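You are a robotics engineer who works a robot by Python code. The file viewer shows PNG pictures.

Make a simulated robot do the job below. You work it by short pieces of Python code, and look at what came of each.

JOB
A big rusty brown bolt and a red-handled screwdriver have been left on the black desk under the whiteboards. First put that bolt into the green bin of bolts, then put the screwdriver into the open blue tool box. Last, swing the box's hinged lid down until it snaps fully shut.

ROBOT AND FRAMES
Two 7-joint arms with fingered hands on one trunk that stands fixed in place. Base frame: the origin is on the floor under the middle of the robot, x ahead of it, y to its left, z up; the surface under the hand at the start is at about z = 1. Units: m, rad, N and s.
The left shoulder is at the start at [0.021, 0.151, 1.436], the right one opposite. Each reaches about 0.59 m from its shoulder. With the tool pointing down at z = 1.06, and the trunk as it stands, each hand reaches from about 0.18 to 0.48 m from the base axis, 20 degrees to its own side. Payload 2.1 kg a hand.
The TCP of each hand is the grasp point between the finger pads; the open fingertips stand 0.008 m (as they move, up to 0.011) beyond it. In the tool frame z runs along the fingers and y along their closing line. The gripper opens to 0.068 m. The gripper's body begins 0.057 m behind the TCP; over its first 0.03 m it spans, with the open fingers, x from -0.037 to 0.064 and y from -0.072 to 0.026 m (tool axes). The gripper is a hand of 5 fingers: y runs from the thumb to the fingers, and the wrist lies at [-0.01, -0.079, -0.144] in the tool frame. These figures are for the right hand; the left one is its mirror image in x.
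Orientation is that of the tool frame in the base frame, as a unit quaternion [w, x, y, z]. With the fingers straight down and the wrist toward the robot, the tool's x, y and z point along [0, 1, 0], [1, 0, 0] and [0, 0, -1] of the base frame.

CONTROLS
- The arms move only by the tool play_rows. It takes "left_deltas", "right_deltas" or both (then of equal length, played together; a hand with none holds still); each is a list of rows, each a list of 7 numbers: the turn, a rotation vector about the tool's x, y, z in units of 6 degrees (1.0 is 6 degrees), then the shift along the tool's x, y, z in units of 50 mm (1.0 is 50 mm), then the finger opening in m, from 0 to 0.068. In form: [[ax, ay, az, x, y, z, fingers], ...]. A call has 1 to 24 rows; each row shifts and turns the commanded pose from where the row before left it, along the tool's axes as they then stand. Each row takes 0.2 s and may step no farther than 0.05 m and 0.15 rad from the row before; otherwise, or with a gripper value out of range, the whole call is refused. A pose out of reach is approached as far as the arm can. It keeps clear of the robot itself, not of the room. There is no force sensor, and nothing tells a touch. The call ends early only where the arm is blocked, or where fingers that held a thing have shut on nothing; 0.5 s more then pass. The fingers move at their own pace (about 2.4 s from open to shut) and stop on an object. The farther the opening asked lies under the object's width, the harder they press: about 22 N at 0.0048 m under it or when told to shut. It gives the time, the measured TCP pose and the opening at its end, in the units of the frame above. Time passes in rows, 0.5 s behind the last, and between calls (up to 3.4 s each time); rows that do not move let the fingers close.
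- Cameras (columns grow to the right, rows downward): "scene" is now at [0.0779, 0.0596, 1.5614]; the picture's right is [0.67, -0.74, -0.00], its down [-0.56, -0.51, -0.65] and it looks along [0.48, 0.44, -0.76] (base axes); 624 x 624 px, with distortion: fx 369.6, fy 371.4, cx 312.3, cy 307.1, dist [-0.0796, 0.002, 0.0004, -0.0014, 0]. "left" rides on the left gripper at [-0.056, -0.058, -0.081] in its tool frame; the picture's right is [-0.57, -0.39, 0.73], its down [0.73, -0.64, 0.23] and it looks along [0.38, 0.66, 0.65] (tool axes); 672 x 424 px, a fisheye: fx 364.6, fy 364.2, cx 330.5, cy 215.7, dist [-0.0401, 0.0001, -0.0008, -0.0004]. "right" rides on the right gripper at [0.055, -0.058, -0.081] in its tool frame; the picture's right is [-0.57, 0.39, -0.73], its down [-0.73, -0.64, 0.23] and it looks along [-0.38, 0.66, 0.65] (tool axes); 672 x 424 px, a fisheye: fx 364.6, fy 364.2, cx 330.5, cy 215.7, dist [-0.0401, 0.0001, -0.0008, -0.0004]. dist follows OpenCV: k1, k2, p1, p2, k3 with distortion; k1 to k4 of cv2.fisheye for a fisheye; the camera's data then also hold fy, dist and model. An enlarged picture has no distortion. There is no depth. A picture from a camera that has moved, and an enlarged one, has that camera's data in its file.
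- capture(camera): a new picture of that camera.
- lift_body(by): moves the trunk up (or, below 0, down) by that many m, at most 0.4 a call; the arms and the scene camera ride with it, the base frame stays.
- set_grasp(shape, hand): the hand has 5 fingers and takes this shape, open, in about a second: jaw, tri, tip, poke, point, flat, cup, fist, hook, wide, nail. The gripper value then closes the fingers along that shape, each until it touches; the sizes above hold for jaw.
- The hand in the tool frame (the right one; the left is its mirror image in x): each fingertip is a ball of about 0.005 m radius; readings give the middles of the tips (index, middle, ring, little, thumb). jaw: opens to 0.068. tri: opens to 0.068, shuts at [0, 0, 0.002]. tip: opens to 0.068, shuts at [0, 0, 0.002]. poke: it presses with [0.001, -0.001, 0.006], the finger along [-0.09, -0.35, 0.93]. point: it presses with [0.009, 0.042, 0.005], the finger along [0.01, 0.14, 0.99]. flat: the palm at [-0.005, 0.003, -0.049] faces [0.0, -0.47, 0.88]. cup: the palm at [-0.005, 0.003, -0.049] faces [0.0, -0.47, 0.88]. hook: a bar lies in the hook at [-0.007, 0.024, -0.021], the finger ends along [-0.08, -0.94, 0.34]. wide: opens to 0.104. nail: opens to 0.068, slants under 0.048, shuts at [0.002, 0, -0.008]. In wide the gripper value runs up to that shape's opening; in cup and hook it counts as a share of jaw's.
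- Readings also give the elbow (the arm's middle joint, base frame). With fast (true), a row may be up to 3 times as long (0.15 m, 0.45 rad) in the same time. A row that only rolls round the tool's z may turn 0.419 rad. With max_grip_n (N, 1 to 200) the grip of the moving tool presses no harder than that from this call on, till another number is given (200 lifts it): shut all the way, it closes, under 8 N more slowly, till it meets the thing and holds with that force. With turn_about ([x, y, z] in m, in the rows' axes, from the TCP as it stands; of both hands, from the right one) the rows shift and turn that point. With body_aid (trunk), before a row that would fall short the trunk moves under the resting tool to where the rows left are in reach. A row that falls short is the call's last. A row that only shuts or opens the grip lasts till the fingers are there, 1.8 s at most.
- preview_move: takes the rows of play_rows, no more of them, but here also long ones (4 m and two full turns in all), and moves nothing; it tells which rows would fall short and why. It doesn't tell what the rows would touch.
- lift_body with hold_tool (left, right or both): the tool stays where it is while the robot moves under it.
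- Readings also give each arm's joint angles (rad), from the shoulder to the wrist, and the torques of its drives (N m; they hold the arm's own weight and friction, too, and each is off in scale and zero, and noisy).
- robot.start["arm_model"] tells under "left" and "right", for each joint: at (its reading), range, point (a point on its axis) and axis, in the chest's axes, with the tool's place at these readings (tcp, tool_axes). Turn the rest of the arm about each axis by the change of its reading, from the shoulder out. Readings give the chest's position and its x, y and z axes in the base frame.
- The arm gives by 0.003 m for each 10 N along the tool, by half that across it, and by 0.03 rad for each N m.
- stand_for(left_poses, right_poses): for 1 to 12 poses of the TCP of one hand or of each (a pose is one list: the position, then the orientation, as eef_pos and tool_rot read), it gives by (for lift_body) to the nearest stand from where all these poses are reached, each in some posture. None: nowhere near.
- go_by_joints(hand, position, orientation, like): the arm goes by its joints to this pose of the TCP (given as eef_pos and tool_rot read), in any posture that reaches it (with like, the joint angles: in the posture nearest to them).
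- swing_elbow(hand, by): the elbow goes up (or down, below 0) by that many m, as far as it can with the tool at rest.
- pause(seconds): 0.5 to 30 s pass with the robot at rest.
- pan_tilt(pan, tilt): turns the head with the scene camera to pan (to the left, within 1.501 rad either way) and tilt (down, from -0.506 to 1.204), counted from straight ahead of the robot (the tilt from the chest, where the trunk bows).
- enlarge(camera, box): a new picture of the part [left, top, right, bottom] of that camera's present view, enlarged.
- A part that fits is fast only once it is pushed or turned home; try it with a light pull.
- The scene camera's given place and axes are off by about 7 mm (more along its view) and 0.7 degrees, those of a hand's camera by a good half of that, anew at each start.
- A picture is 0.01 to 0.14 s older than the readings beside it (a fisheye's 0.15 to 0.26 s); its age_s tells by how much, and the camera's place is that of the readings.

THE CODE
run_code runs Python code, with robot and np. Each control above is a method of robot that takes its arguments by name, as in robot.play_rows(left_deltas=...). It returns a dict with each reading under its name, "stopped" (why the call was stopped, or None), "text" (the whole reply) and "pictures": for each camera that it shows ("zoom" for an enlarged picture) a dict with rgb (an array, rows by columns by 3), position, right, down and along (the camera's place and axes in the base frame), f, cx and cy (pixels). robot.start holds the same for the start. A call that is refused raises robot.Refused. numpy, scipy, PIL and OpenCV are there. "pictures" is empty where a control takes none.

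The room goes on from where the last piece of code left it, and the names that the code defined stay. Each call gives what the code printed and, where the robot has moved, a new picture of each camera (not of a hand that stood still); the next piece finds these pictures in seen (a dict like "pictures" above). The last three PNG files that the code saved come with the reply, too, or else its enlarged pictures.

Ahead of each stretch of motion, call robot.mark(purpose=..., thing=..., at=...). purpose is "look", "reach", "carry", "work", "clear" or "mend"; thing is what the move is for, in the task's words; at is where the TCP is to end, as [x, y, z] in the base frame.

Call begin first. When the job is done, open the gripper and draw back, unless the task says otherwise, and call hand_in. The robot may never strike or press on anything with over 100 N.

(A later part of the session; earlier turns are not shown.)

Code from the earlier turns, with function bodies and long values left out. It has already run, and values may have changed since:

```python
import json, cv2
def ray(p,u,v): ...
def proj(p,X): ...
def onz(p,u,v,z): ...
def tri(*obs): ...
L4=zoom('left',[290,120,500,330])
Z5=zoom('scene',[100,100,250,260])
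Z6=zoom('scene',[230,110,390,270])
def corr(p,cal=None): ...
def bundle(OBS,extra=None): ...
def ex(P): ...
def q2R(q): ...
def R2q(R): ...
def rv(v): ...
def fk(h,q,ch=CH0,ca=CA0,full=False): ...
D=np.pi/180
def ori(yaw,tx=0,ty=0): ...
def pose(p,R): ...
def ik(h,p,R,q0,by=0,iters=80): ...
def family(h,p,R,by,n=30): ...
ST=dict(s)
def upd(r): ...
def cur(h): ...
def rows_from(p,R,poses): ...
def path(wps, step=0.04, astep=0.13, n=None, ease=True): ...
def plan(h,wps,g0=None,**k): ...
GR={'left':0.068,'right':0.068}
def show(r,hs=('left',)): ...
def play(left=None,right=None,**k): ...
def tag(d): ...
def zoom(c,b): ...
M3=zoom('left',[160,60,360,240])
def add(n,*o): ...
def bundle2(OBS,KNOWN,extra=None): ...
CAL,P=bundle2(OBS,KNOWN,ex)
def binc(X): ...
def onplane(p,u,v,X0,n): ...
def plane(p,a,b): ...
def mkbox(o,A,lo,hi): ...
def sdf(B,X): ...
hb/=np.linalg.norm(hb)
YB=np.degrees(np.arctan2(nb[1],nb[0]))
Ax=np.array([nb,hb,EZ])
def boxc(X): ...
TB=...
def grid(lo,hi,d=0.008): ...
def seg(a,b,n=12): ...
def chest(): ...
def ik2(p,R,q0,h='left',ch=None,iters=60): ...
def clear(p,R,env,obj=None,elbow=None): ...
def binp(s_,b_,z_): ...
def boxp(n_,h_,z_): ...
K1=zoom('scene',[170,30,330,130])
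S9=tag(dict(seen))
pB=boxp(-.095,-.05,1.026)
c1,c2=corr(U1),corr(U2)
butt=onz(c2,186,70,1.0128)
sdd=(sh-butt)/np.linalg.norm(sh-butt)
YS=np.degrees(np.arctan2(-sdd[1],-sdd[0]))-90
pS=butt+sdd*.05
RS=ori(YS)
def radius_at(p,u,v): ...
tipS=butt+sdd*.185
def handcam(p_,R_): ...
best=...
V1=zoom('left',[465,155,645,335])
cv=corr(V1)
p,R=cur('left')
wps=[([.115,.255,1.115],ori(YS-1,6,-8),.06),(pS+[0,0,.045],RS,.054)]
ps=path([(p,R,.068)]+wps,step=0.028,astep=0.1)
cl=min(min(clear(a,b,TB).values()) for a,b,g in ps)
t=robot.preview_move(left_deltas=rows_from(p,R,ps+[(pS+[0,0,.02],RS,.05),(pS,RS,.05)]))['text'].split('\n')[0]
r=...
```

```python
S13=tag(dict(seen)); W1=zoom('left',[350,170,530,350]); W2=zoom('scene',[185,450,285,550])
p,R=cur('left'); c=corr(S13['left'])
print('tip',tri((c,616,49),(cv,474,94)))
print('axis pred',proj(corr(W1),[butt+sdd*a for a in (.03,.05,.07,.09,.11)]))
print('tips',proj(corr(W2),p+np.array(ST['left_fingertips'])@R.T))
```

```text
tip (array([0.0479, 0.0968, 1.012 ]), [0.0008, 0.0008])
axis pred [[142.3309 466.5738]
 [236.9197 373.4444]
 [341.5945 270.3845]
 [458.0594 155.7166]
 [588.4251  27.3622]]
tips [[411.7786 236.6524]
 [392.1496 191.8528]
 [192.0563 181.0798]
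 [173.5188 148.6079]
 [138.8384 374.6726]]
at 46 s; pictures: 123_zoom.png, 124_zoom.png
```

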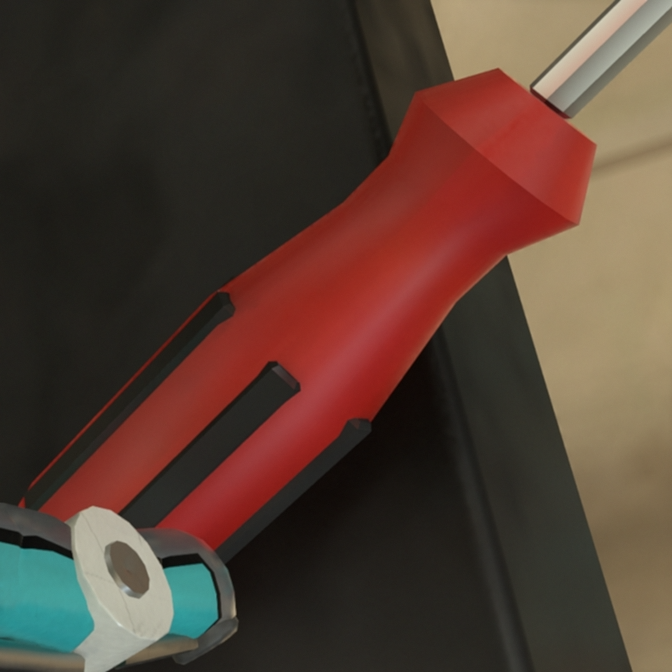

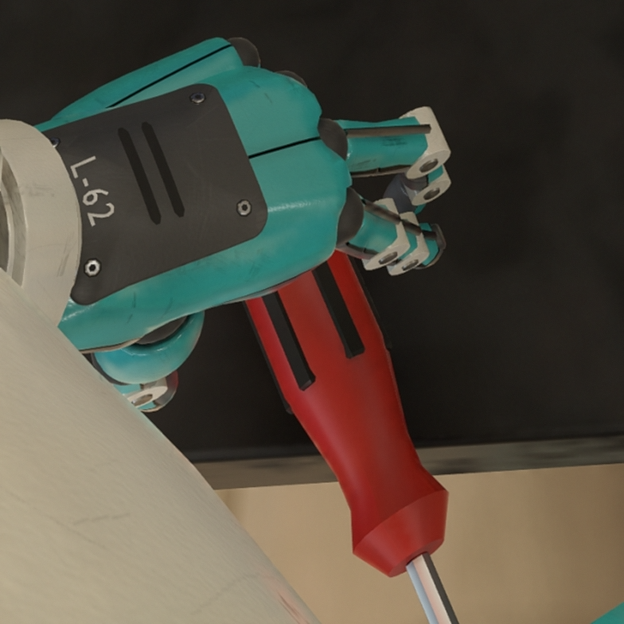

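```python
cw=corr(W1); ZA=1.012
A=[onz(cw,*uv,ZA) for uv in ((296,356),(398,252),(497,157),(550,104))]+[onz(c,616,49,ZA)]
for a in A: print(a,R.T@(a-p))
st=onz(cw,287,373,1.0235); print('stripe end',st,R.T@(st-p))
sdd=(A[-1]-A[0]); sdd/=np.linalg.norm(sdd); YS=np.degrees(np.arctan2(-sdd[1],-sdd[0]))-90; RS=ori(YS)
pS=A[0]+sdd*((st-A[0])@sdd-0.009); pS[2]=1.0135; print(pS,YS,R.T@(pS-p))
lr=plan('left',[(pS+[0,0,.022],RS,.05),(pS,RS,.048)],g0=.054,step=0.012)
robot.mark(purpose='mend',thing='red-handled screwdriver',at=pS.tolist())
r=play(lr); p,R=cur('left'); print('err',R.T@(p-pS),ST['left_fingertips'])
```

```text
[0.0823 0.2183 1.012 ] [-0.0095 -0.0011  0.0504]
[0.0773 0.2001 1.012 ] [-0.0283 -0.0005  0.0503]
[0.0725 0.1847 1.012 ] [-0.0445 -0.0005  0.0503]
[0.0702 0.1767 1.012 ] [-0.0528 -0.0004  0.0503]
[0.0477 0.0978 1.012 ] [-0.1348  0.0013  0.0501]
stripe end [0.076  0.2184 1.0235] [-0.0113 -0.0071  0.0389]
[0.0843 0.2253 1.0135] -15.985603677930726 [-0.0022 -0.0012  0.0489]
t 47.7 stopped None chest [0.0044, -0.0002, 1.4534]
left [0.0853 0.2241 1.011 ] z [-0.0016 -0.0012 -1.    ] y [ 0.96   -0.28   -0.0012] w 0.0535 
 q [0.108, 1.138, -1.758, 1.691, 1.997, 0.782, -0.838] elbow [0.0264, 0.338, 1.3375] 
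 tq [0.35, 4.11, -0.02, 0.41, -0.03, 0.1, 0.01]
err [-0.0009  0.0013  0.0025] [[-0.0051, 0.031, 0.0037], [0.0057, 0.0281, 0.0022], [0.0157, -0.004, -0.0362], [0.0238, -0.0048, -0.0408], [-0.0007, -0.0292, 0.002]]
at 48 s; pictures: scene, left
```

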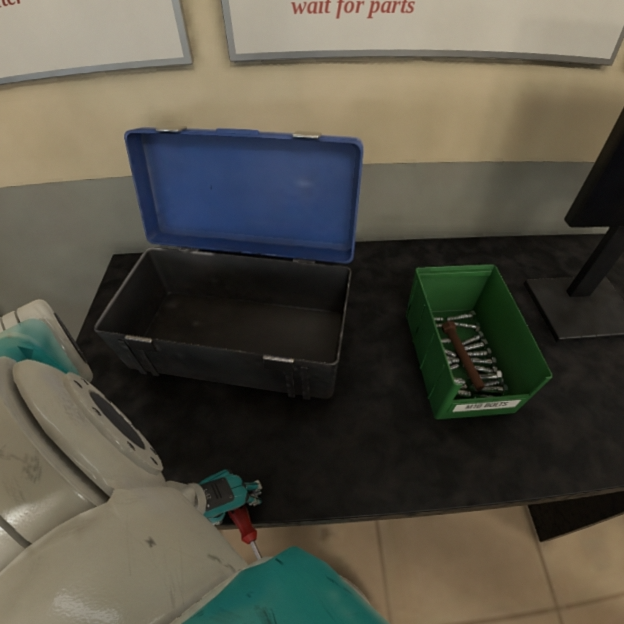

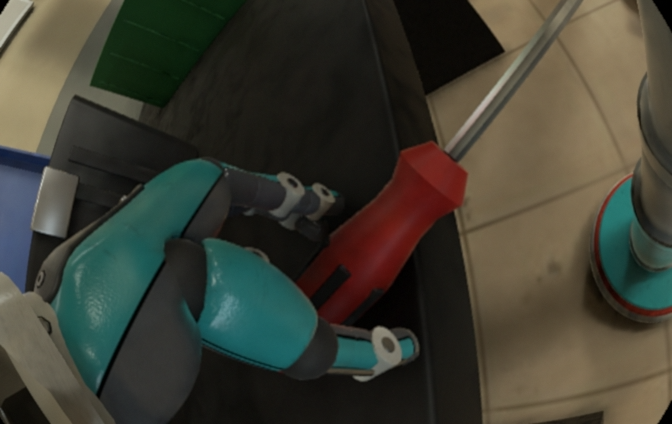

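```python
S14=tag(dict(seen)); W3=zoom('left',[255,130,495,390]); W4=zoom('scene',[185,450,285,550])
print(proj(corr(W3),[A[2],A[3],st,p]))
```

```text
[[444.6781 134.9708]
 [490.8722  82.7936]
 [244.3022 337.4024]
 [250.243  347.6994]]
at 48 s; pictures: 127_zoom.png, 128_zoom.png
```

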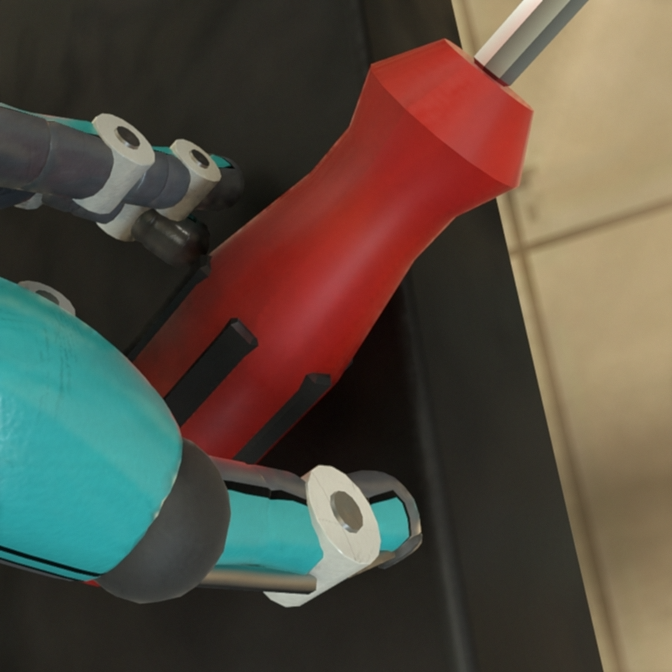

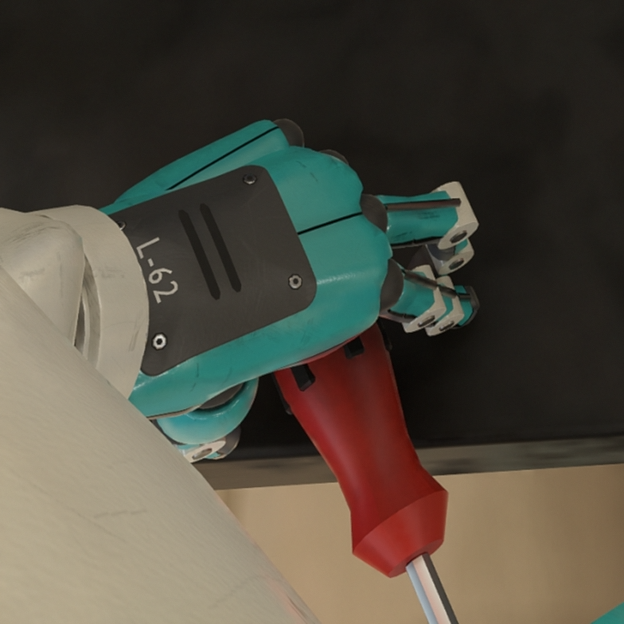

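```python
robot.mark(purpose='mend',thing='red-handled screwdriver',at=p.tolist())
r=play([[0,0,0,0,0,0,0.0]],max_grip_n=12); print(ST['left_fingertips']); print(r['text'][-300:])
W5=zoom('left',[255,130,495,390]); W6=zoom('scene',[185,450,285,550])
```

```text
t 49.6 stopped None chest [0.0045, -0.0001, 1.4534]
left [0.0853 0.2243 1.0109] z [-0.0016 -0.0012 -1.    ] y [ 0.96   -0.28   -0.0012] w 0.0307 
 q [0.108, 1.138, -1.758, 1.691, 1.997, 0.782, -0.838] elbow [0.0264, 0.338, 1.3375] 
 tq [0.19, 3.77, 0.03, 0.3, -0.12, 0.1, 0.05]
[[-0.0052, 0.0237, 0.005], [0.0066, 0.015, 0.003], [0.0162, -0.0045, -0.0398], [0.0242, -0.0056, -0.044], [-0.002, -0.011, 0.0009]]
]
right_elbow: [0.1322, -0.3362, 1.4954]
left joints allow a turn about the tool's z of: [4.712, -3.491]
trunk travel left (down, up): [-0.695, 0.209]
chest position: [0.0045, -0.0001, 1.4534]
chest axes: [[1.0, 0.0, -0.0069], [0.0, 1.0, -0.0002], [0.0069, 0.0002, 1.0]]
head pan, tilt: [0.74, 0.862]
at 50 s; pictures: scene, left, 130_zoom.png, 131_zoom.png
```

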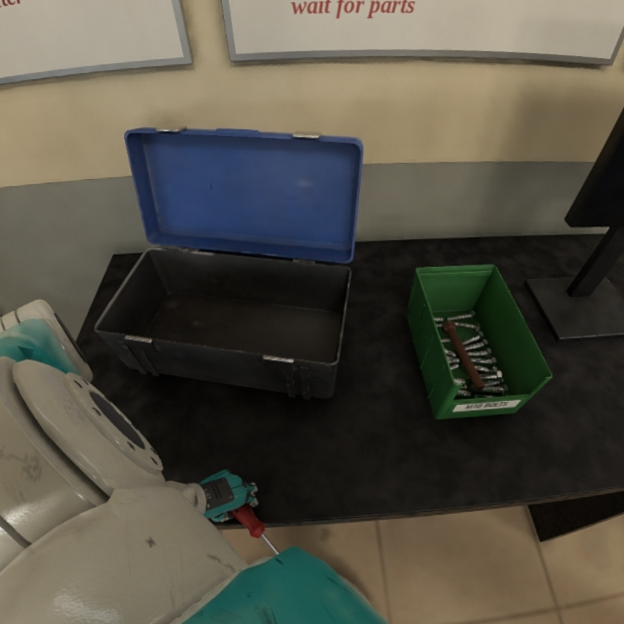

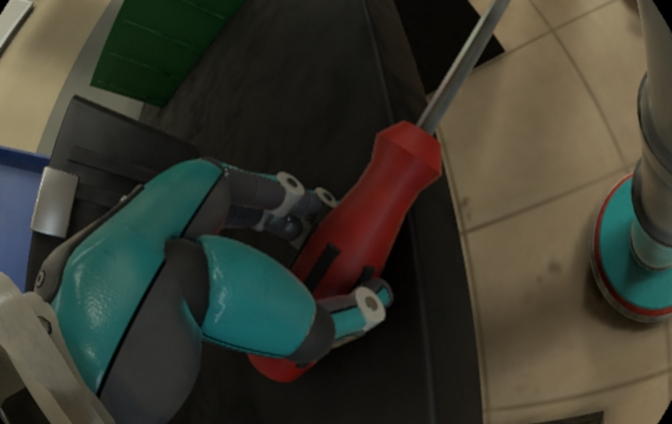

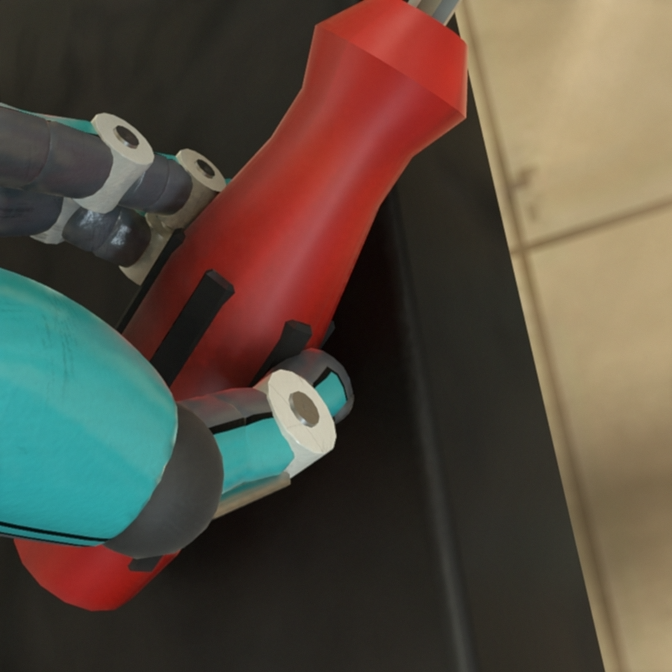

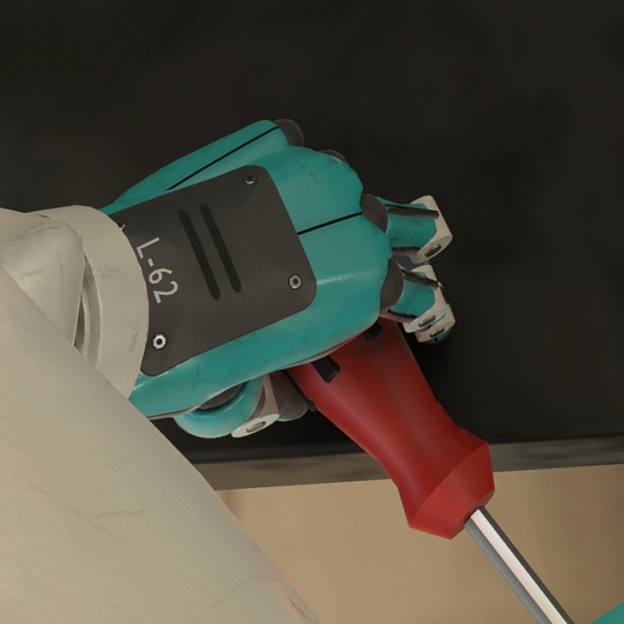

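```python
p,R=cur('left')
ps=[(p+d,R,0.) for d in ([.002,.002,.003],[.006,.006,.006],[.012,.012,.008],[.02,.018,.011],[.028,.023,.014],[.035,.027,.017],[.04,.03,.019])]
robot.mark(purpose='carry',thing='red-handled screwdriver',at=pB.tolist())
r=play(rows_from(p,R,ps)); print(ST['left_fingertips'])
W5=zoom('left',[215,100,505,390]); W6=zoom('scene',[180,400,320,540])
```

```text
t 51.4 stopped None chest [0.0047, 0.0003, 1.4534]
left [0.125  0.253  1.0312] z [ 0.0008 -0.0044 -1.    ] y [ 0.9595 -0.2815  0.002 ] w 0.029 
 q [0.215, 1.272, -1.703, 1.738, 2.009, 0.607, -0.803] elbow [0.0349, 0.3531, 1.3678] 
 tq [1.11, 4.45, 0.4, 0.0, -0.07, 0.08, 0.07]
[[-0.0048, 0.0215, 0.0054], [0.0058, 0.0148, 0.0033], [0.0155, -0.0019, -0.0436], [0.0232, -0.0029, -0.0475], [0.0022, -0.0129, 0.0011]]
at 51 s; pictures: scene, left, 134_zoom.png, 135_zoom.png
```

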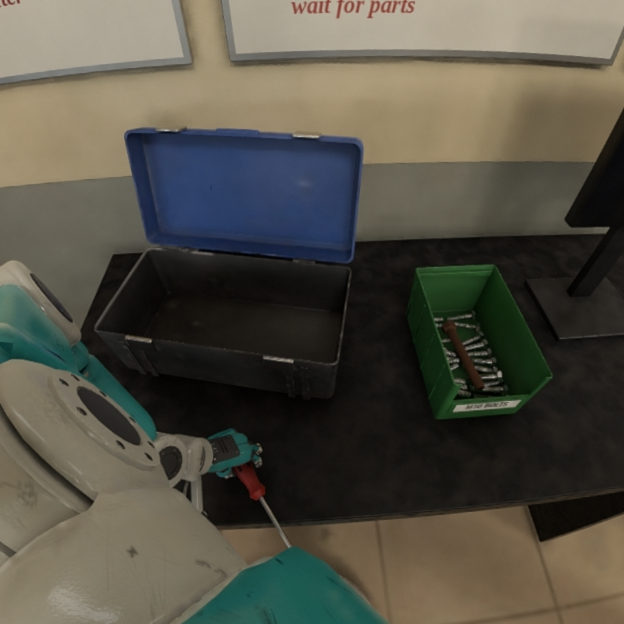

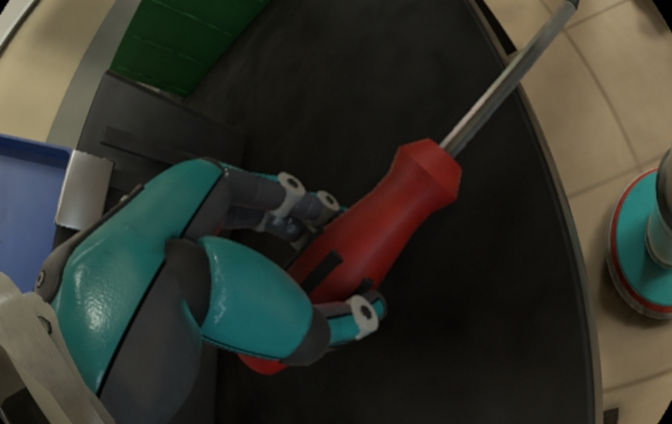

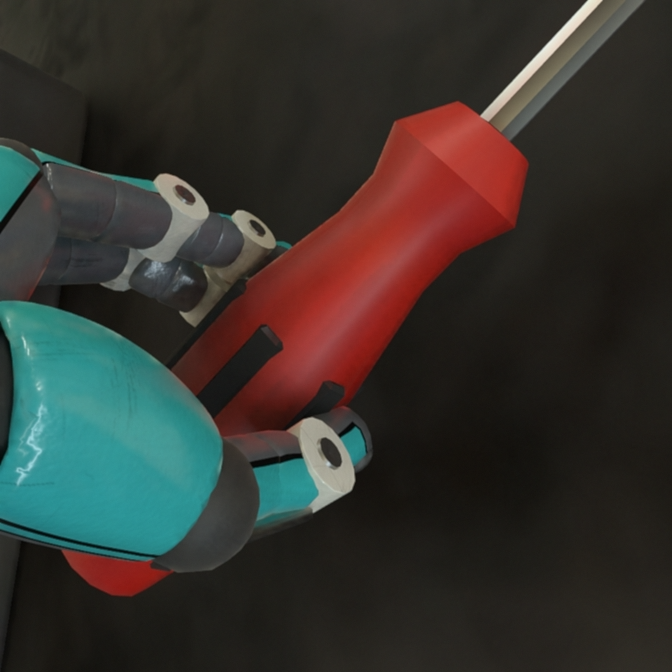

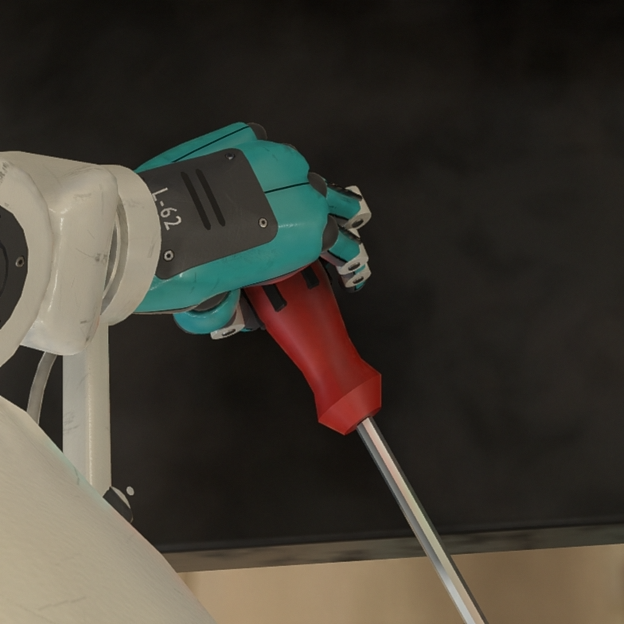

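```python
S15=tag(dict(seen)); p,R=cur('left'); qn=np.array(ST['left_joint angles'])
c6=corr(W6); c6['position']=c6['position']+[-.0028,.0009,0]; c5=corr(W5)
col,e=tri((c6,366,423),(c5,495,128)); print(col,e,R.T@(col-p))
st,e=tri((c6,281,308),(c5,272,336)); print(st,e,R.T@(st-p))
o2,n2=plane(c6,(366,423),(478,623)); tip=onplane(corr(S15['left']),578,-4,o2,n2); print(tip,np.linalg.norm(tip-col),R.T@(tip-p))
mid=onplane(c5,295,335,o2,n2); print(mid,R.T@(mid-p))
c=robot.capture(camera='left')['pictures']['left']; print(np.abs(cv2.blur(c['rgb'].astype(float)-S15['left']['rgb'],(5,5))).max())
```

```text
[0.1166 0.2042 1.0264] [0.0001, 0.0001] [-0.0492  0.0057  0.005 ]
[0.1199 0.2455 1.0448] [0.0001, 0.0001] [-0.0087 -0.0027 -0.0136]
[0.0991 0.1251 1.014 ] 0.08194474502090686 [-0.1299  0.0111  0.0178]
[0.126  0.2467 1.034 ] [-0.0058  0.0028 -0.0027]
1.6
at 51 s; pictures: none, as the robot has not moved
```

```python
St=R.T@(tip-p); Sb=R.T@(col+(col-tip)/np.linalg.norm(col-tip)*.1-p); SO=(seg(Sb,St,18),np.r_[[.013]*10,[.004]*8]); print(Sb)
Rc=ori(29,4,-3); pB=boxp(-.097,0.0,1.024); RB=ori(29,10,-6)
wps=[(boxp(-.30,-.04,1.055),ori(8,0,-2),0),(boxp(-.275,-.015,1.12),ori(25,2,-3),0),(boxp(-.24,0,1.195),Rc,0),(boxp(-.17,0,1.212),Rc,0),(boxp(-.10,0,1.19),ori(29,8,-4),0)]
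ps=path([(p,R,0)]+wps,step=0.024,astep=0.085); q=qn; worst=1
for p_,R_,g in ps:
    q,e,pts=ik2(p_,R_,q); worst=min(worst,min(clear(p_,R_,TB,SO,pts[3]).values()))
lr=rows_from(p,R,ps); t=robot.preview_move(left_deltas=lr)['text']; print(len(lr),worst,q,t)
if t.startswith('every row') and worst>.015:
    robot.mark(purpose='carry',thing='red-handled screwdriver',at=pB.tolist())
    r=play(lr); print(ST['left_fingertips'],boxc(cur('left')[0]))
```

```text
[ 0.0494 -0.0008 -0.0107]
19 0.018 [-0.9408  2.0031 -0.1466  1.2659  2.8423 -0.2105 -0.3743] every row is in reach
left fingertips at the last pose, as now bent (base frame): [[0.308, 0.455, 1.183], [0.297, 0.462, 1.186], [0.281, 0.467, 1.233], [0.277, 0.475, 1.236], [0.276, 0.445, 1.192]]
t 56.3 stopped None chest [0.0054, 0.0006, 1.4556]
left [0.288  0.449  1.1913] z [-0.0847 -0.1238 -0.9887] y [ 0.8703  0.4741 -0.1339] w 0.016 
 q [-0.927, 1.977, -0.12, 1.281, 2.653, -0.199, -0.216] elbow [0.1043, 0.3544, 1.4871] 
 tq [4.2, 3.86, 0.79, -1.36, 0.02, 0.15, 0.09]
[[-0.0068, 0.0194, 0.0032], [0.0026, 0.0135, 0.0038], [0.0156, -0.0027, -0.0441], [0.0232, -0.0029, -0.0475], [-0.0016, -0.0108, 0.0019]] [-0.1001 -0.0008  1.1913]
at 56 s; pictures: scene, left
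```

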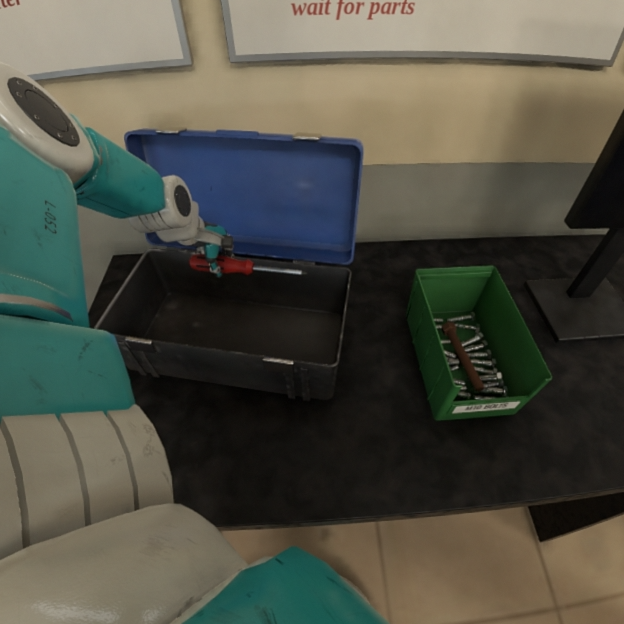

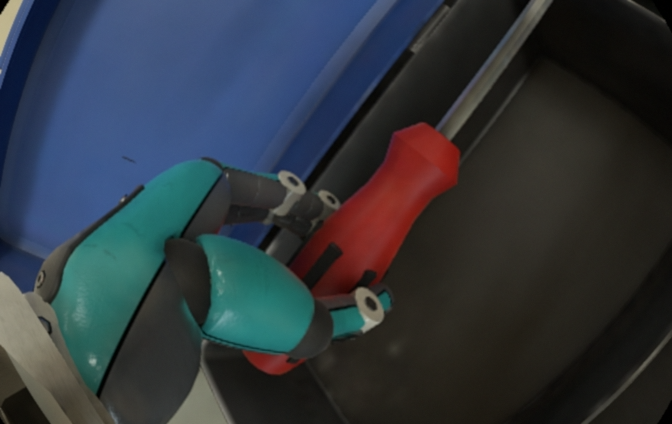

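```python
S16=tag(dict(seen)); p,R=cur('left')
X,e=tri((corr(L4),609,320),(corr(S16['left']),545,57),(corr(S9['left']),294,78)); print('floor corner',boxc(X),e)
o3,n3=plane(corr(S16['left']),(444,131),(541,0)); tip=onplane(corr(S16['scene']),307,273,o3,n3); print('tip',boxc(tip))
robot.mark(purpose='carry',thing='red-handled screwdriver',at=[float(p[0]),float(p[1]),1.024])
r=upd(robot.lift_body(by=float(1.0235-p[2]))); show(r); print(boxc(cur('left')[0]),ST['left_fingertips'])
```

```text
floor corner [-0.0162 -0.1859  1.0111] [0.0033, 0.0026, 0.001]
tip [-0.093  -0.1356  1.1913]
t 59.0 stopped None chest [0.0102, 0.0008, 1.2884]
left [0.288  0.4491 1.0234] z [-0.0847 -0.1238 -0.9887] y [ 0.8703  0.4741 -0.1339] w 0.0138 
 q [-0.888, 1.721, 0.208, 1.302, 1.787, -0.408, 0.326] elbow [0.0716, 0.3647, 1.2897] 
 tq [2.71, 4.09, 1.61, -1.02, 0.07, 0.18, 0.08]
[-0.1001 -0.0007  1.0234] [[-0.0059, 0.0188, 0.0034], [0.006, 0.0105, 0.0042], [0.0164, -0.0021, -0.0425], [0.0232, -0.0029, -0.0475], [-0.0001, -0.0102, 0.0021]]
at 59 s; pictures: scene, right, left
```

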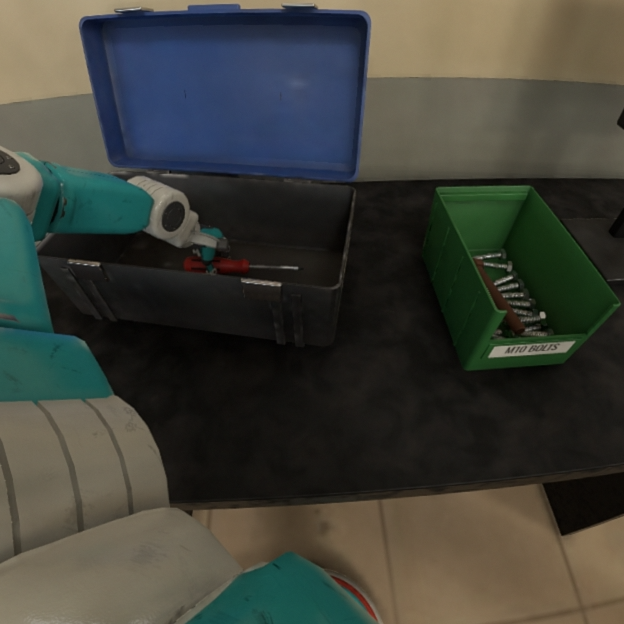

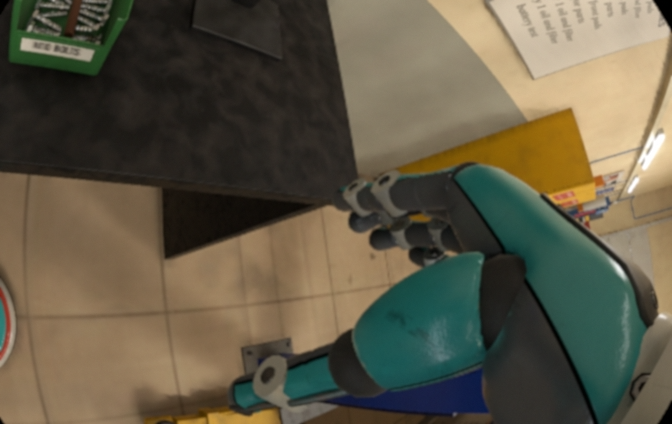

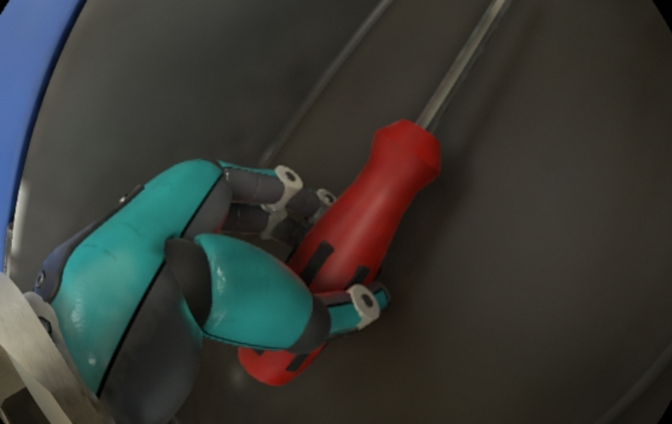

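```python
robot.mark(purpose='clear',thing='red-handled screwdriver',at=cur('left')[0].tolist())
r=play([[0,0,0,0,0,0,0.05]]); print(ST['left_fingertips'])
K3=zoom('scene',[170,0,330,100])
```

```text
t 60.4 stopped None chest [0.0102, 0.0006, 1.2884]
left [0.2882 0.4488 1.0235] z [-0.0836 -0.122  -0.989 ] y [ 0.8699  0.4752 -0.1321] w 0.0507 
 q [-0.89, 1.723, 0.208, 1.302, 1.789, -0.407, 0.325] elbow [0.0716, 0.3647, 1.2897] 
 tq [2.78, 3.57, 1.39, -1.0, 0.0, 0.09, 0.04]
[[-0.0058, 0.0296, 0.0028], [0.0057, 0.0297, 0.0032], [0.016, -0.005, -0.0368], [0.0236, -0.0048, -0.041], [-0.0004, -0.0305, 0.0025]]
at 60 s; pictures: scene, left, 144_zoom.png
```

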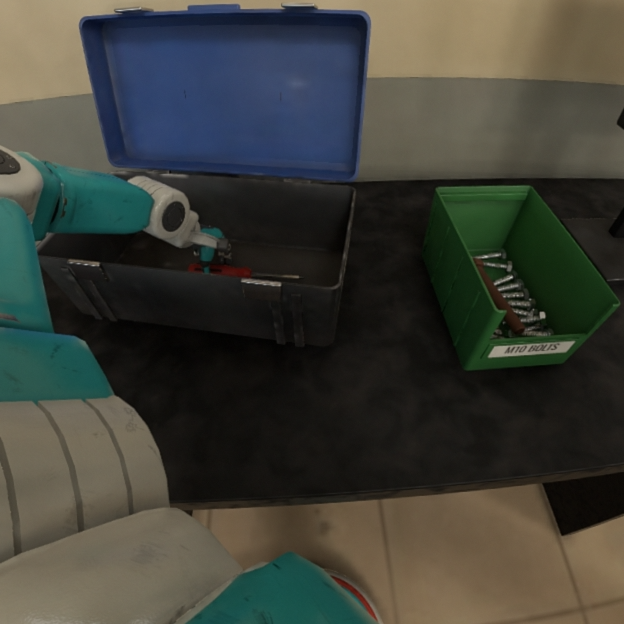

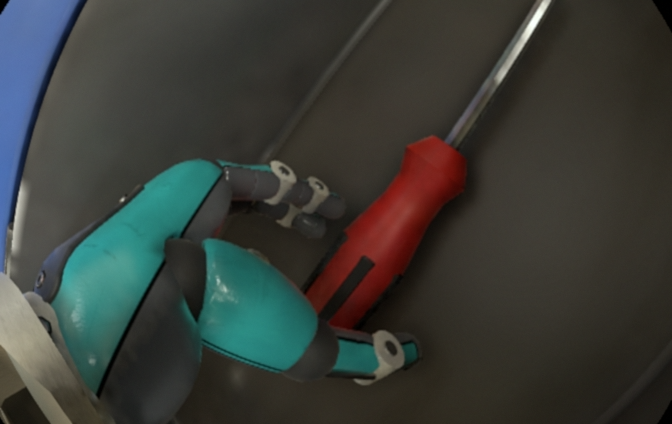

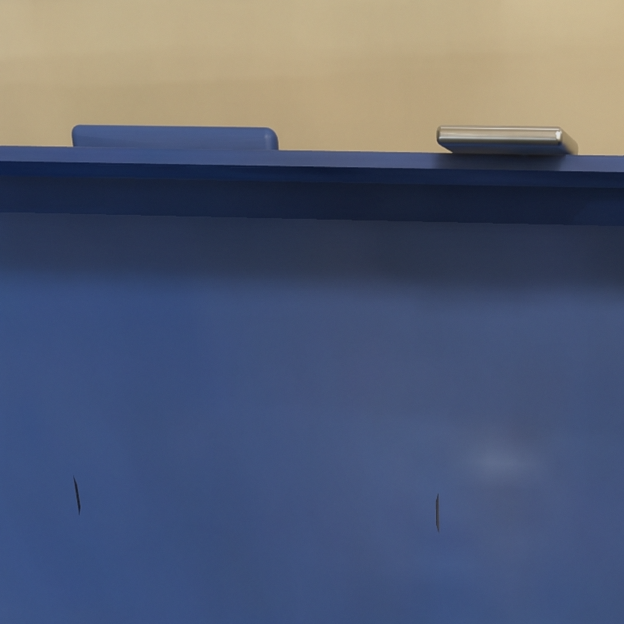

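```python
HZ=1.1253; PH0=105.
def lidc(X,ph=PH0):
    b=boxc(X); n_,z_=b[0],b[2]-HZ; c_,s_=np.cos(ph*D),np.sin(ph*D)
    return np.array([-c_*n_+s_*z_, s_*n_+c_*z_, b[1]])
def lidp(r_,u_,h_,ph):
    c_,s_=np.cos(ph*D),np.sin(ph*D); return boxp(-c_*r_+s_*u_,h_,HZ+s_*r_+c_*u_)
for n in P:
    if n[:3]=='lid': print(n,lidc(P[n]))
for nm,ob in (('tab l',[(K3,74,126),(K1,121,243),(Z5,469,87)]),('tab r',[(K3,275,129),(K1,303,249),(Z6,108,38)]),('latch l',[(K3,439,131),(K1,451,262),(Z6,245,62)]),('mark',[(K3,437,512),(K1,448,561),(Z6,236,295)])):
    X,e=tri(*[(corr(a),u,v) for a,u,v in ob]); print(nm,lidc(X),e)
# side view of the lid from M3
for uv in ((193,208),(225,171),(572,318),(585,368),(167,222),(190,170)): print('side',uv,lidc(onplane(corr(M3),*uv,boxp(0,-.2,0),hb)))
for uv in ((113,342),(128,299)): print('latch side',uv,lidc(onplane(corr(M3),*uv,boxp(0,-.131,0),hb)))
un=np.array([np.sin(PH0*D),0,np.cos(PH0*D)])@Ax; rn=np.array([-np.cos(PH0*D),0,np.sin(PH0*D)])@Ax
for pic,uvs in ((K1,((213,245),(213,265),(213,277))),(K3,((175,126),(175,149),(175,164))),(Z6,((50,33),(50,52),(50,57),(50,67)))):
    print([lidc(onplane(corr(pic),*uv,lidp(.2,.002,0,PH0),un)) for uv in uvs])
```

```text
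lid TR [ 0.2048  0.0015 -0.1954]
lid BR [ 0.0083  0.003  -0.1986]
lid TL [0.2057 0.0051 0.1921]
lid BL [0.0074 0.0015 0.191 ]
lid mark [ 0.1061  0.0531 -0.077 ]
lid latchL l [ 0.2115 -0.0057  0.1302]
lid latchL r [ 0.2112 -0.0057  0.0921]
tab l [0.214  0.0087 0.0329] [0.0003, 0.0002, 0.0006]
tab r [ 0.2141  0.0097 -0.0352] [0.0002, 0.0001, 0.0003]
latch l [ 0.2119 -0.0126 -0.0943] [0.0001, 0.0001, 0.0001]
mark [ 0.1051  0.0549 -0.0762] [0.0004, 0.0002, 0.0004]
side (193, 208) [ 0.1975  0.0086 -0.2   ]
side (225, 171) [ 0.1902  0.0452 -0.2   ]
side (572, 318) [ 0.019   0.0444 -0.2   ]
side (585, 368) [ 0.0148  0.0066 -0.2   ]
side (167, 222) [ 0.2047 -0.0077 -0.2   ]
side (190, 170) [ 0.2032  0.0349 -0.2   ]
latch side (113, 342) [ 0.2122 -0.0057 -0.131 ]
latch side (128, 299) [ 0.2126  0.0264 -0.131 ]
[array([ 0.2143,  0.002 , -0.0044]), array([ 0.2084,  0.002 , -0.0036]), array([ 0.2048,  0.002 , -0.0032])]
[array([ 0.2136,  0.002 , -0.0041]), array([ 0.208 ,  0.002 , -0.0033]), array([ 0.2042,  0.002 , -0.0028])]
[array([ 0.2158,  0.002 , -0.0146]), array([ 0.2092,  0.002 , -0.0141]), array([ 0.2074,  0.002 , -0.0139]), array([ 0.2039,  0.002 , -0.0136])]
at 60 s; pictures: none, as the robot has not moved
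```

```python
p,R=cur('left')
robot.mark(purpose='clear',thing='red-handled screwdriver in the tool box',at=(p+[0,0,.087]).tolist())
r=upd(robot.lift_body(by=0.087)); show(r)
p,R=cur('left'); qn=np.array(ST['left_joint angles'])
def pit(th): return ori(YB,th-90)
HG=-.062
print(pit(25)[:,2]@Ax.T,pit(25)[:,1]@Ax.T)
pre=lidp(.212,-.03,HG,105)
ps=path([(p,R,.05),(boxp(-.095,-.015,1.20),pit(78),.045),(boxp(-.055,-.045,1.30),pit(45),.04),(pre,pit(25),.036)],step=0.035,astep=0.13)
rest=[(lidp(.206,.016,HG,105),pit(25),.036)]+[(lidp(.206,.016,HG,f),pit(np.interp(f,[55,105],[5,25])),0) for f in (95,85,75,65,55)]+[(lidp(.197,.03,HG,f),pit(np.interp(f,[9,55],[20,5])),0.06) for f in (40,25,9)]
print(len(ps),robot.preview_move(left_deltas=rows_from(p,R,ps+rest))['text'])
```

```text
t 62.0 stopped None chest [0.0056, 0.0016, 1.375]
left [0.2869 0.4502 1.1099] z [-0.0829 -0.1247 -0.9887] y [ 0.8699  0.475  -0.1328] w 0.0507 
 q [-0.951, 1.738, 0.244, 1.288, 1.817, -0.403, 0.312] elbow [0.0722, 0.3652, 1.379] 
 tq [3.47, 3.28, 1.51, -1.18, 0.01, 0.04, 0.01]
[ 0.9063 -0.     -0.4226] [ 0.4226 -0.      0.9063]
10 every row is in reach
left fingertips at the last pose, as now bent (base frame): [[0.261, 0.35, 1.212], [0.254, 0.36, 1.213], [0.207, 0.341, 1.194], [0.2, 0.346, 1.195], [0.24, 0.343, 1.157]]
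at 62 s; pictures: scene, right, left
```

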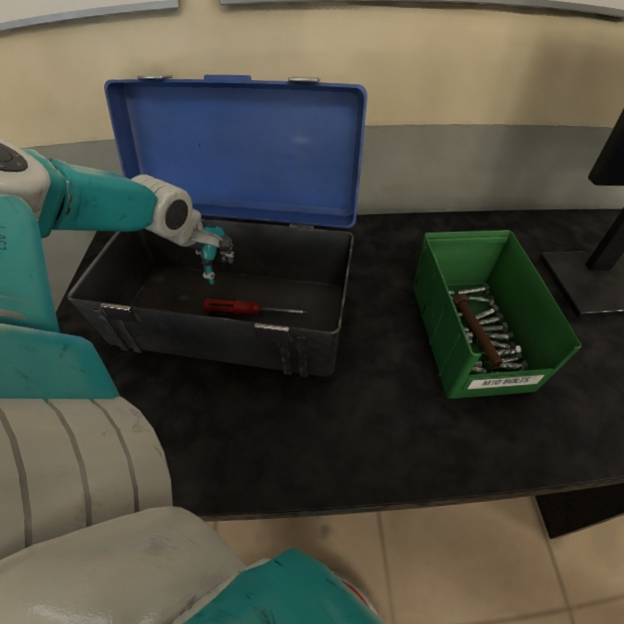

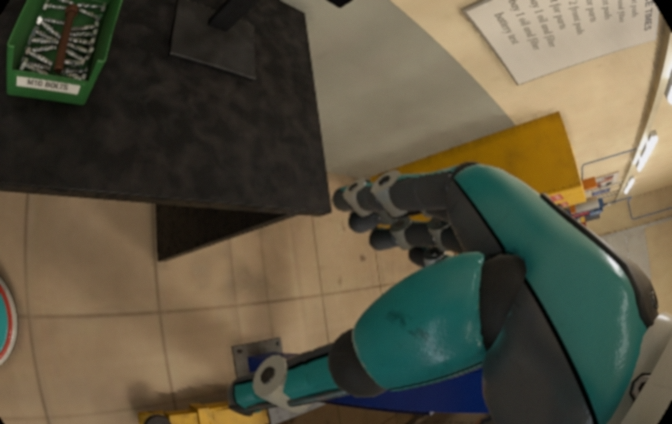

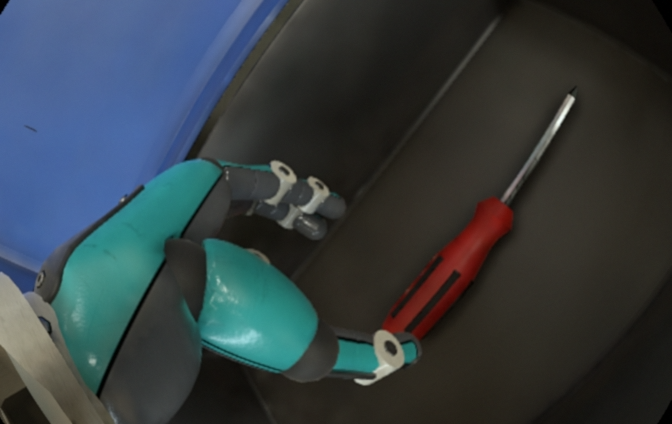

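```python
robot.mark(purpose='reach',thing="tool box's hinged lid",at=lidp(.206,.016,HG,105).tolist())
r=play(rows_from(p,R,ps)); print(lidc(cur('left')[0]),ST['left_fingertips'])
X1=zoom('left',[250,0,600,350]); X2=zoom('scene',[180,30,330,180])
```

```text
t 64.7 stopped None chest [0.0059, 0.0003, 1.3746]
left [0.4237 0.4636 1.3375] z [ 0.7565  0.4948 -0.4278] y [0.3593 0.2321 0.9039] w 0.0364 
 q [0.365, 1.035, 0.021, 1.463, -0.408, -0.464, 1.283] elbow [0.0896, 0.3419, 1.2829] 
 tq [4.01, 4.28, 1.42, 0.46, -0.1, 0.1, 0.01]
[ 0.2106 -0.0341 -0.0625] [[-0.0059, 0.0224, 0.0029], [0.0063, 0.0229, 0.0024], [0.0155, -0.0047, -0.0363], [0.0239, -0.0047, -0.0401], [-0.0001, -0.0243, 0.002]]
at 65 s; pictures: scene, left, 150_zoom.png, 151_zoom.png
```

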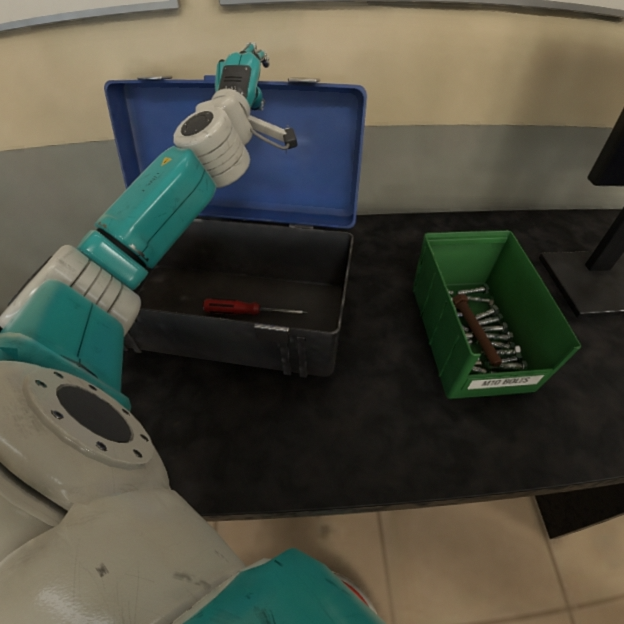

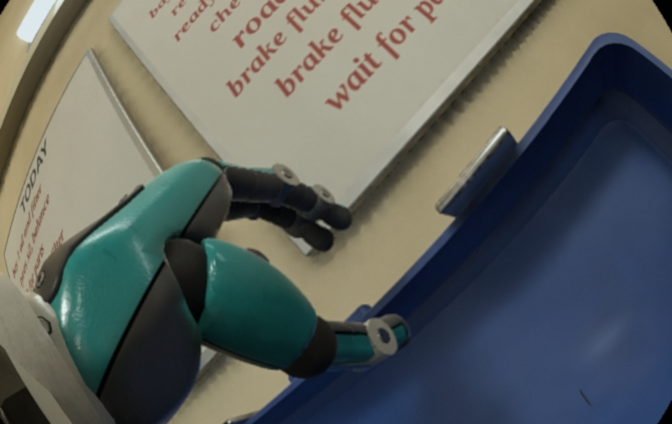

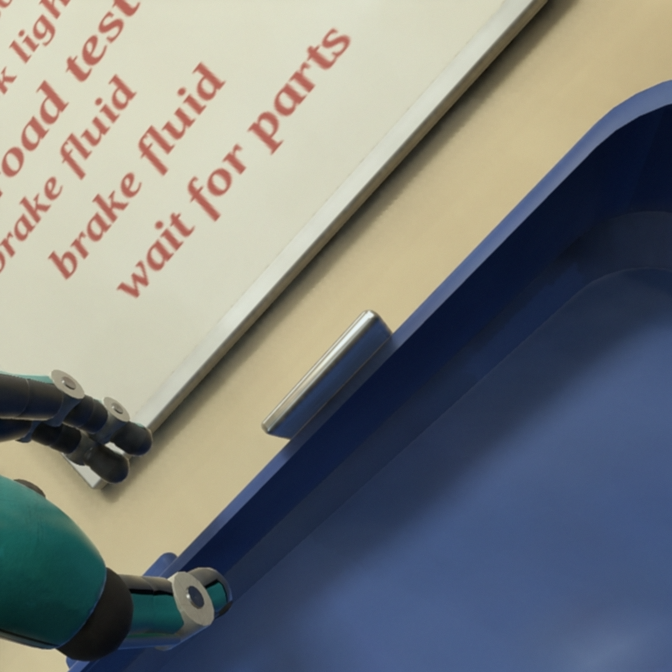

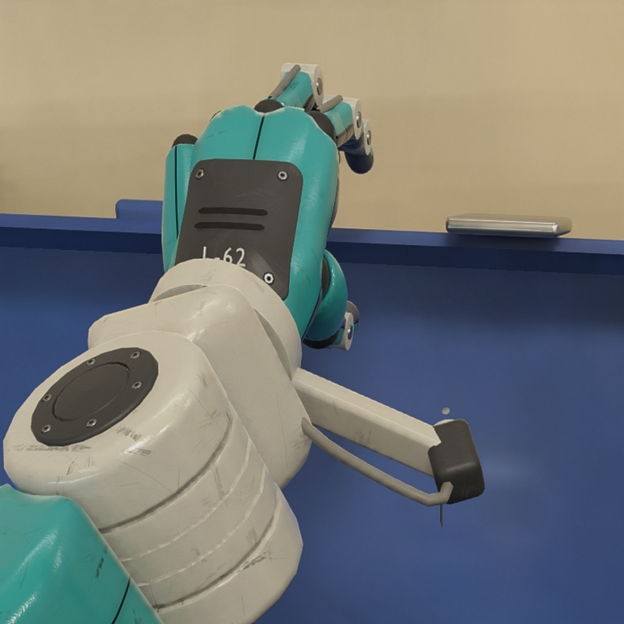

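```python
S17=tag(dict(seen)); p,R=cur('left')
for nm,ob in (('latch l',[(X1,265,429),(X2,447,226)]),('latch r',[(X1,373,315),(X2,556,230)]),('mark',[(S17['left'],586,398),(K3,437,512),(Z6,236,295)]),('tab r',[(X1,169,555),(K3,275,129),(Z6,108,38)])):
    X,e=tri(*[(corr(a),u,v) for a,u,v in ob]); print(nm,lidc(X),e)
print([lidc(onplane(corr(X1),*uv,lidp(.2,.002,0,PH0),un)) for uv in ((243,490),(251,498),(450,277),(460,287))])
print(proj(corr(X2),p+np.array(ST['left_fingertips'])@R.T))
```

```text
latch l [ 0.2115 -0.011  -0.0944] [0.0008, 0.0008]
latch r [ 0.2115 -0.0106 -0.1318] [0.0004, 0.0004]
mark [ 0.1051  0.0558 -0.0766] [0.0012, 0.001, 0.0002]
tab r [ 0.2142  0.0108 -0.035 ] [0.0003, 0.0004, 0.0002]
[array([ 0.2085,  0.002 , -0.0749]), array([ 0.205 ,  0.002 , -0.0751]), array([ 0.2086,  0.002 , -0.1496]), array([ 0.2051,  0.002 , -0.1488])]
[[361.0319 151.0558]
 [324.4908 147.4892]
 [261.2771 224.7795]
 [231.1741 221.5356]
 [343.2206 312.6558]]
at 65 s; pictures: none, as the robot has not moved
```

```python
pL=lidp(.2068,.016,HG,105)
lr=plan('left',[(pL,pit(25),.024)],step=0.016)
t=robot.preview_move(left_deltas=lr)['text'].split('\n')[0]; print(t)
if t.startswith('every'):
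    robot.mark(purpose='reach',thing="tool box's hinged lid",at=pL.tolist())
    r=play(lr); p,R=cur('left'); e=lidc(p); print(e)
    if abs(e[0]-.2068)<.004 and e[1]>.011:
        r=play([[0,0,0,0,0,0,0.]],max_grip_n=10); p,R=cur('left'); print([lidc(p+R@np.array(t)) for t in ST['left_fingertips']])
        X3=zoom('left',[260,160,460,360])
```

```text
every row is in reach
t 66.1 stopped None chest [0.0081, 0.0009, 1.3742]
left [0.4683 0.4912 1.3215] z [ 0.7608  0.4951 -0.4197] y [0.3537 0.226  0.9077] w 0.0236 
 q [0.789, 0.789, 0.007, 0.908, -0.703, -0.106, 1.218] elbow [0.1498, 0.306, 1.284] 
 tq [4.97, 3.1, 0.93, 1.08, -0.06, 0.01, 0.01]
[ 0.2087  0.0207 -0.0637]
t 68.0 stopped None chest [0.0091, 0.0008, 1.3751]
left [0.4679 0.4905 1.3213] z [ 0.7608  0.4951 -0.4197] y [0.3537 0.226  0.9077] w 0.0021 
 q [0.789, 0.789, 0.009, 0.909, -0.703, -0.106, 1.218] elbow [0.1498, 0.306, 1.284] 
 tq [4.54, 4.16, 0.75, 0.89, 0.04, -0.14, 0.04]
[array([ 0.2103,  0.0216, -0.0645]), array([ 0.2099,  0.0221, -0.0584]), array([ 0.2108, -0.0198, -0.0471]), array([ 0.2112, -0.0238, -0.0399]), array([ 0.2016,  0.0199, -0.0636])]
at 68 s; pictures: scene, left, 156_zoom.png
```

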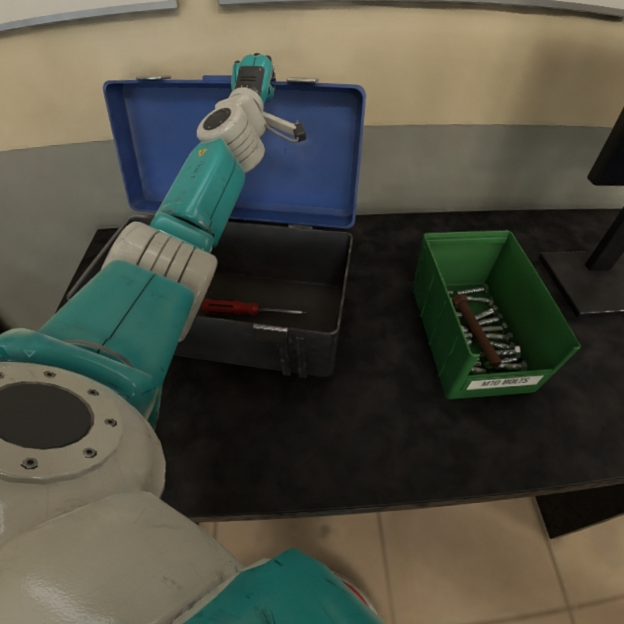

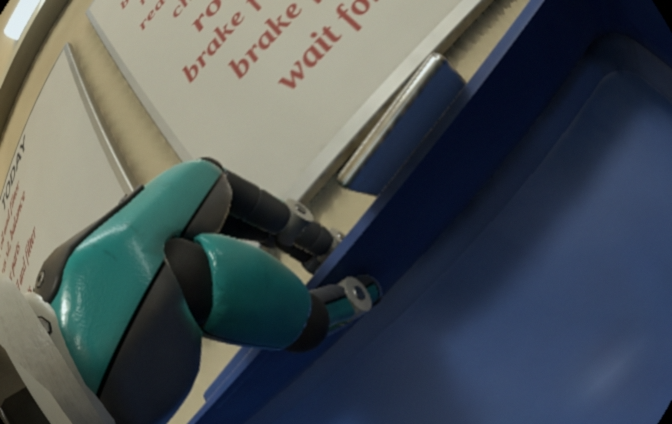

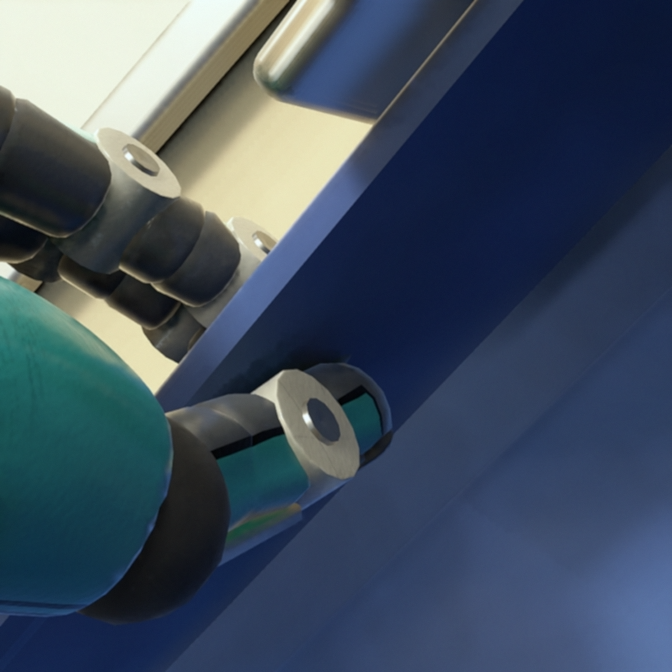

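```python
p,R=cur('left'); e0=lidc(p)
w=np.r_[.4,.8,[1]*9,.8,.4]; fr=np.cumsum(w)/w.sum()
ps=[(lidp(e0[0]+(.207-e0[0])*a,e0[1],e0[2],105-50*a),pit(25-25*a),0.) for a in fr]
lr=rows_from(p,R,ps); t=robot.preview_move(left_deltas=lr)['text'].split('\n')[0]; print(t,min(min(clear(a,b,TB).values()) for a,b,g in ps))
if t.startswith('every'):
    robot.mark(purpose='work',thing="tool box's hinged lid",at=ps[-1][0].tolist())
    r=play(lr); p,R=cur('left'); print(lidc(p,55),[lidc(p+R@np.array(t),55) for t in ST['left_fingertips']])
```

```text
every row is in reach 0.053
t 71.0 stopped None chest [0.0082, 0.002, 1.3754]
left [0.32   0.396  1.3061] z [0.8391 0.5439 0.0108] y [-0.0103 -0.0041  0.9999] w 0.002 
 q [0.187, -0.003, 0.899, 1.918, -1.052, 0.384, 1.105] elbow [0.0752, 0.17, 1.1617] 
 tq [3.46, 2.78, -0.67, 2.4, 0.14, 0.27, 0.15]
[ 0.2067  0.02   -0.0627] [array([ 0.2075,  0.024 , -0.0689]), array([ 0.2084,  0.0241, -0.0575]), array([ 0.229 , -0.0179, -0.0468]), array([ 0.2299, -0.0201, -0.0387]), array([ 0.1972,  0.0155, -0.0622])]
at 71 s; pictures: scene, left
```

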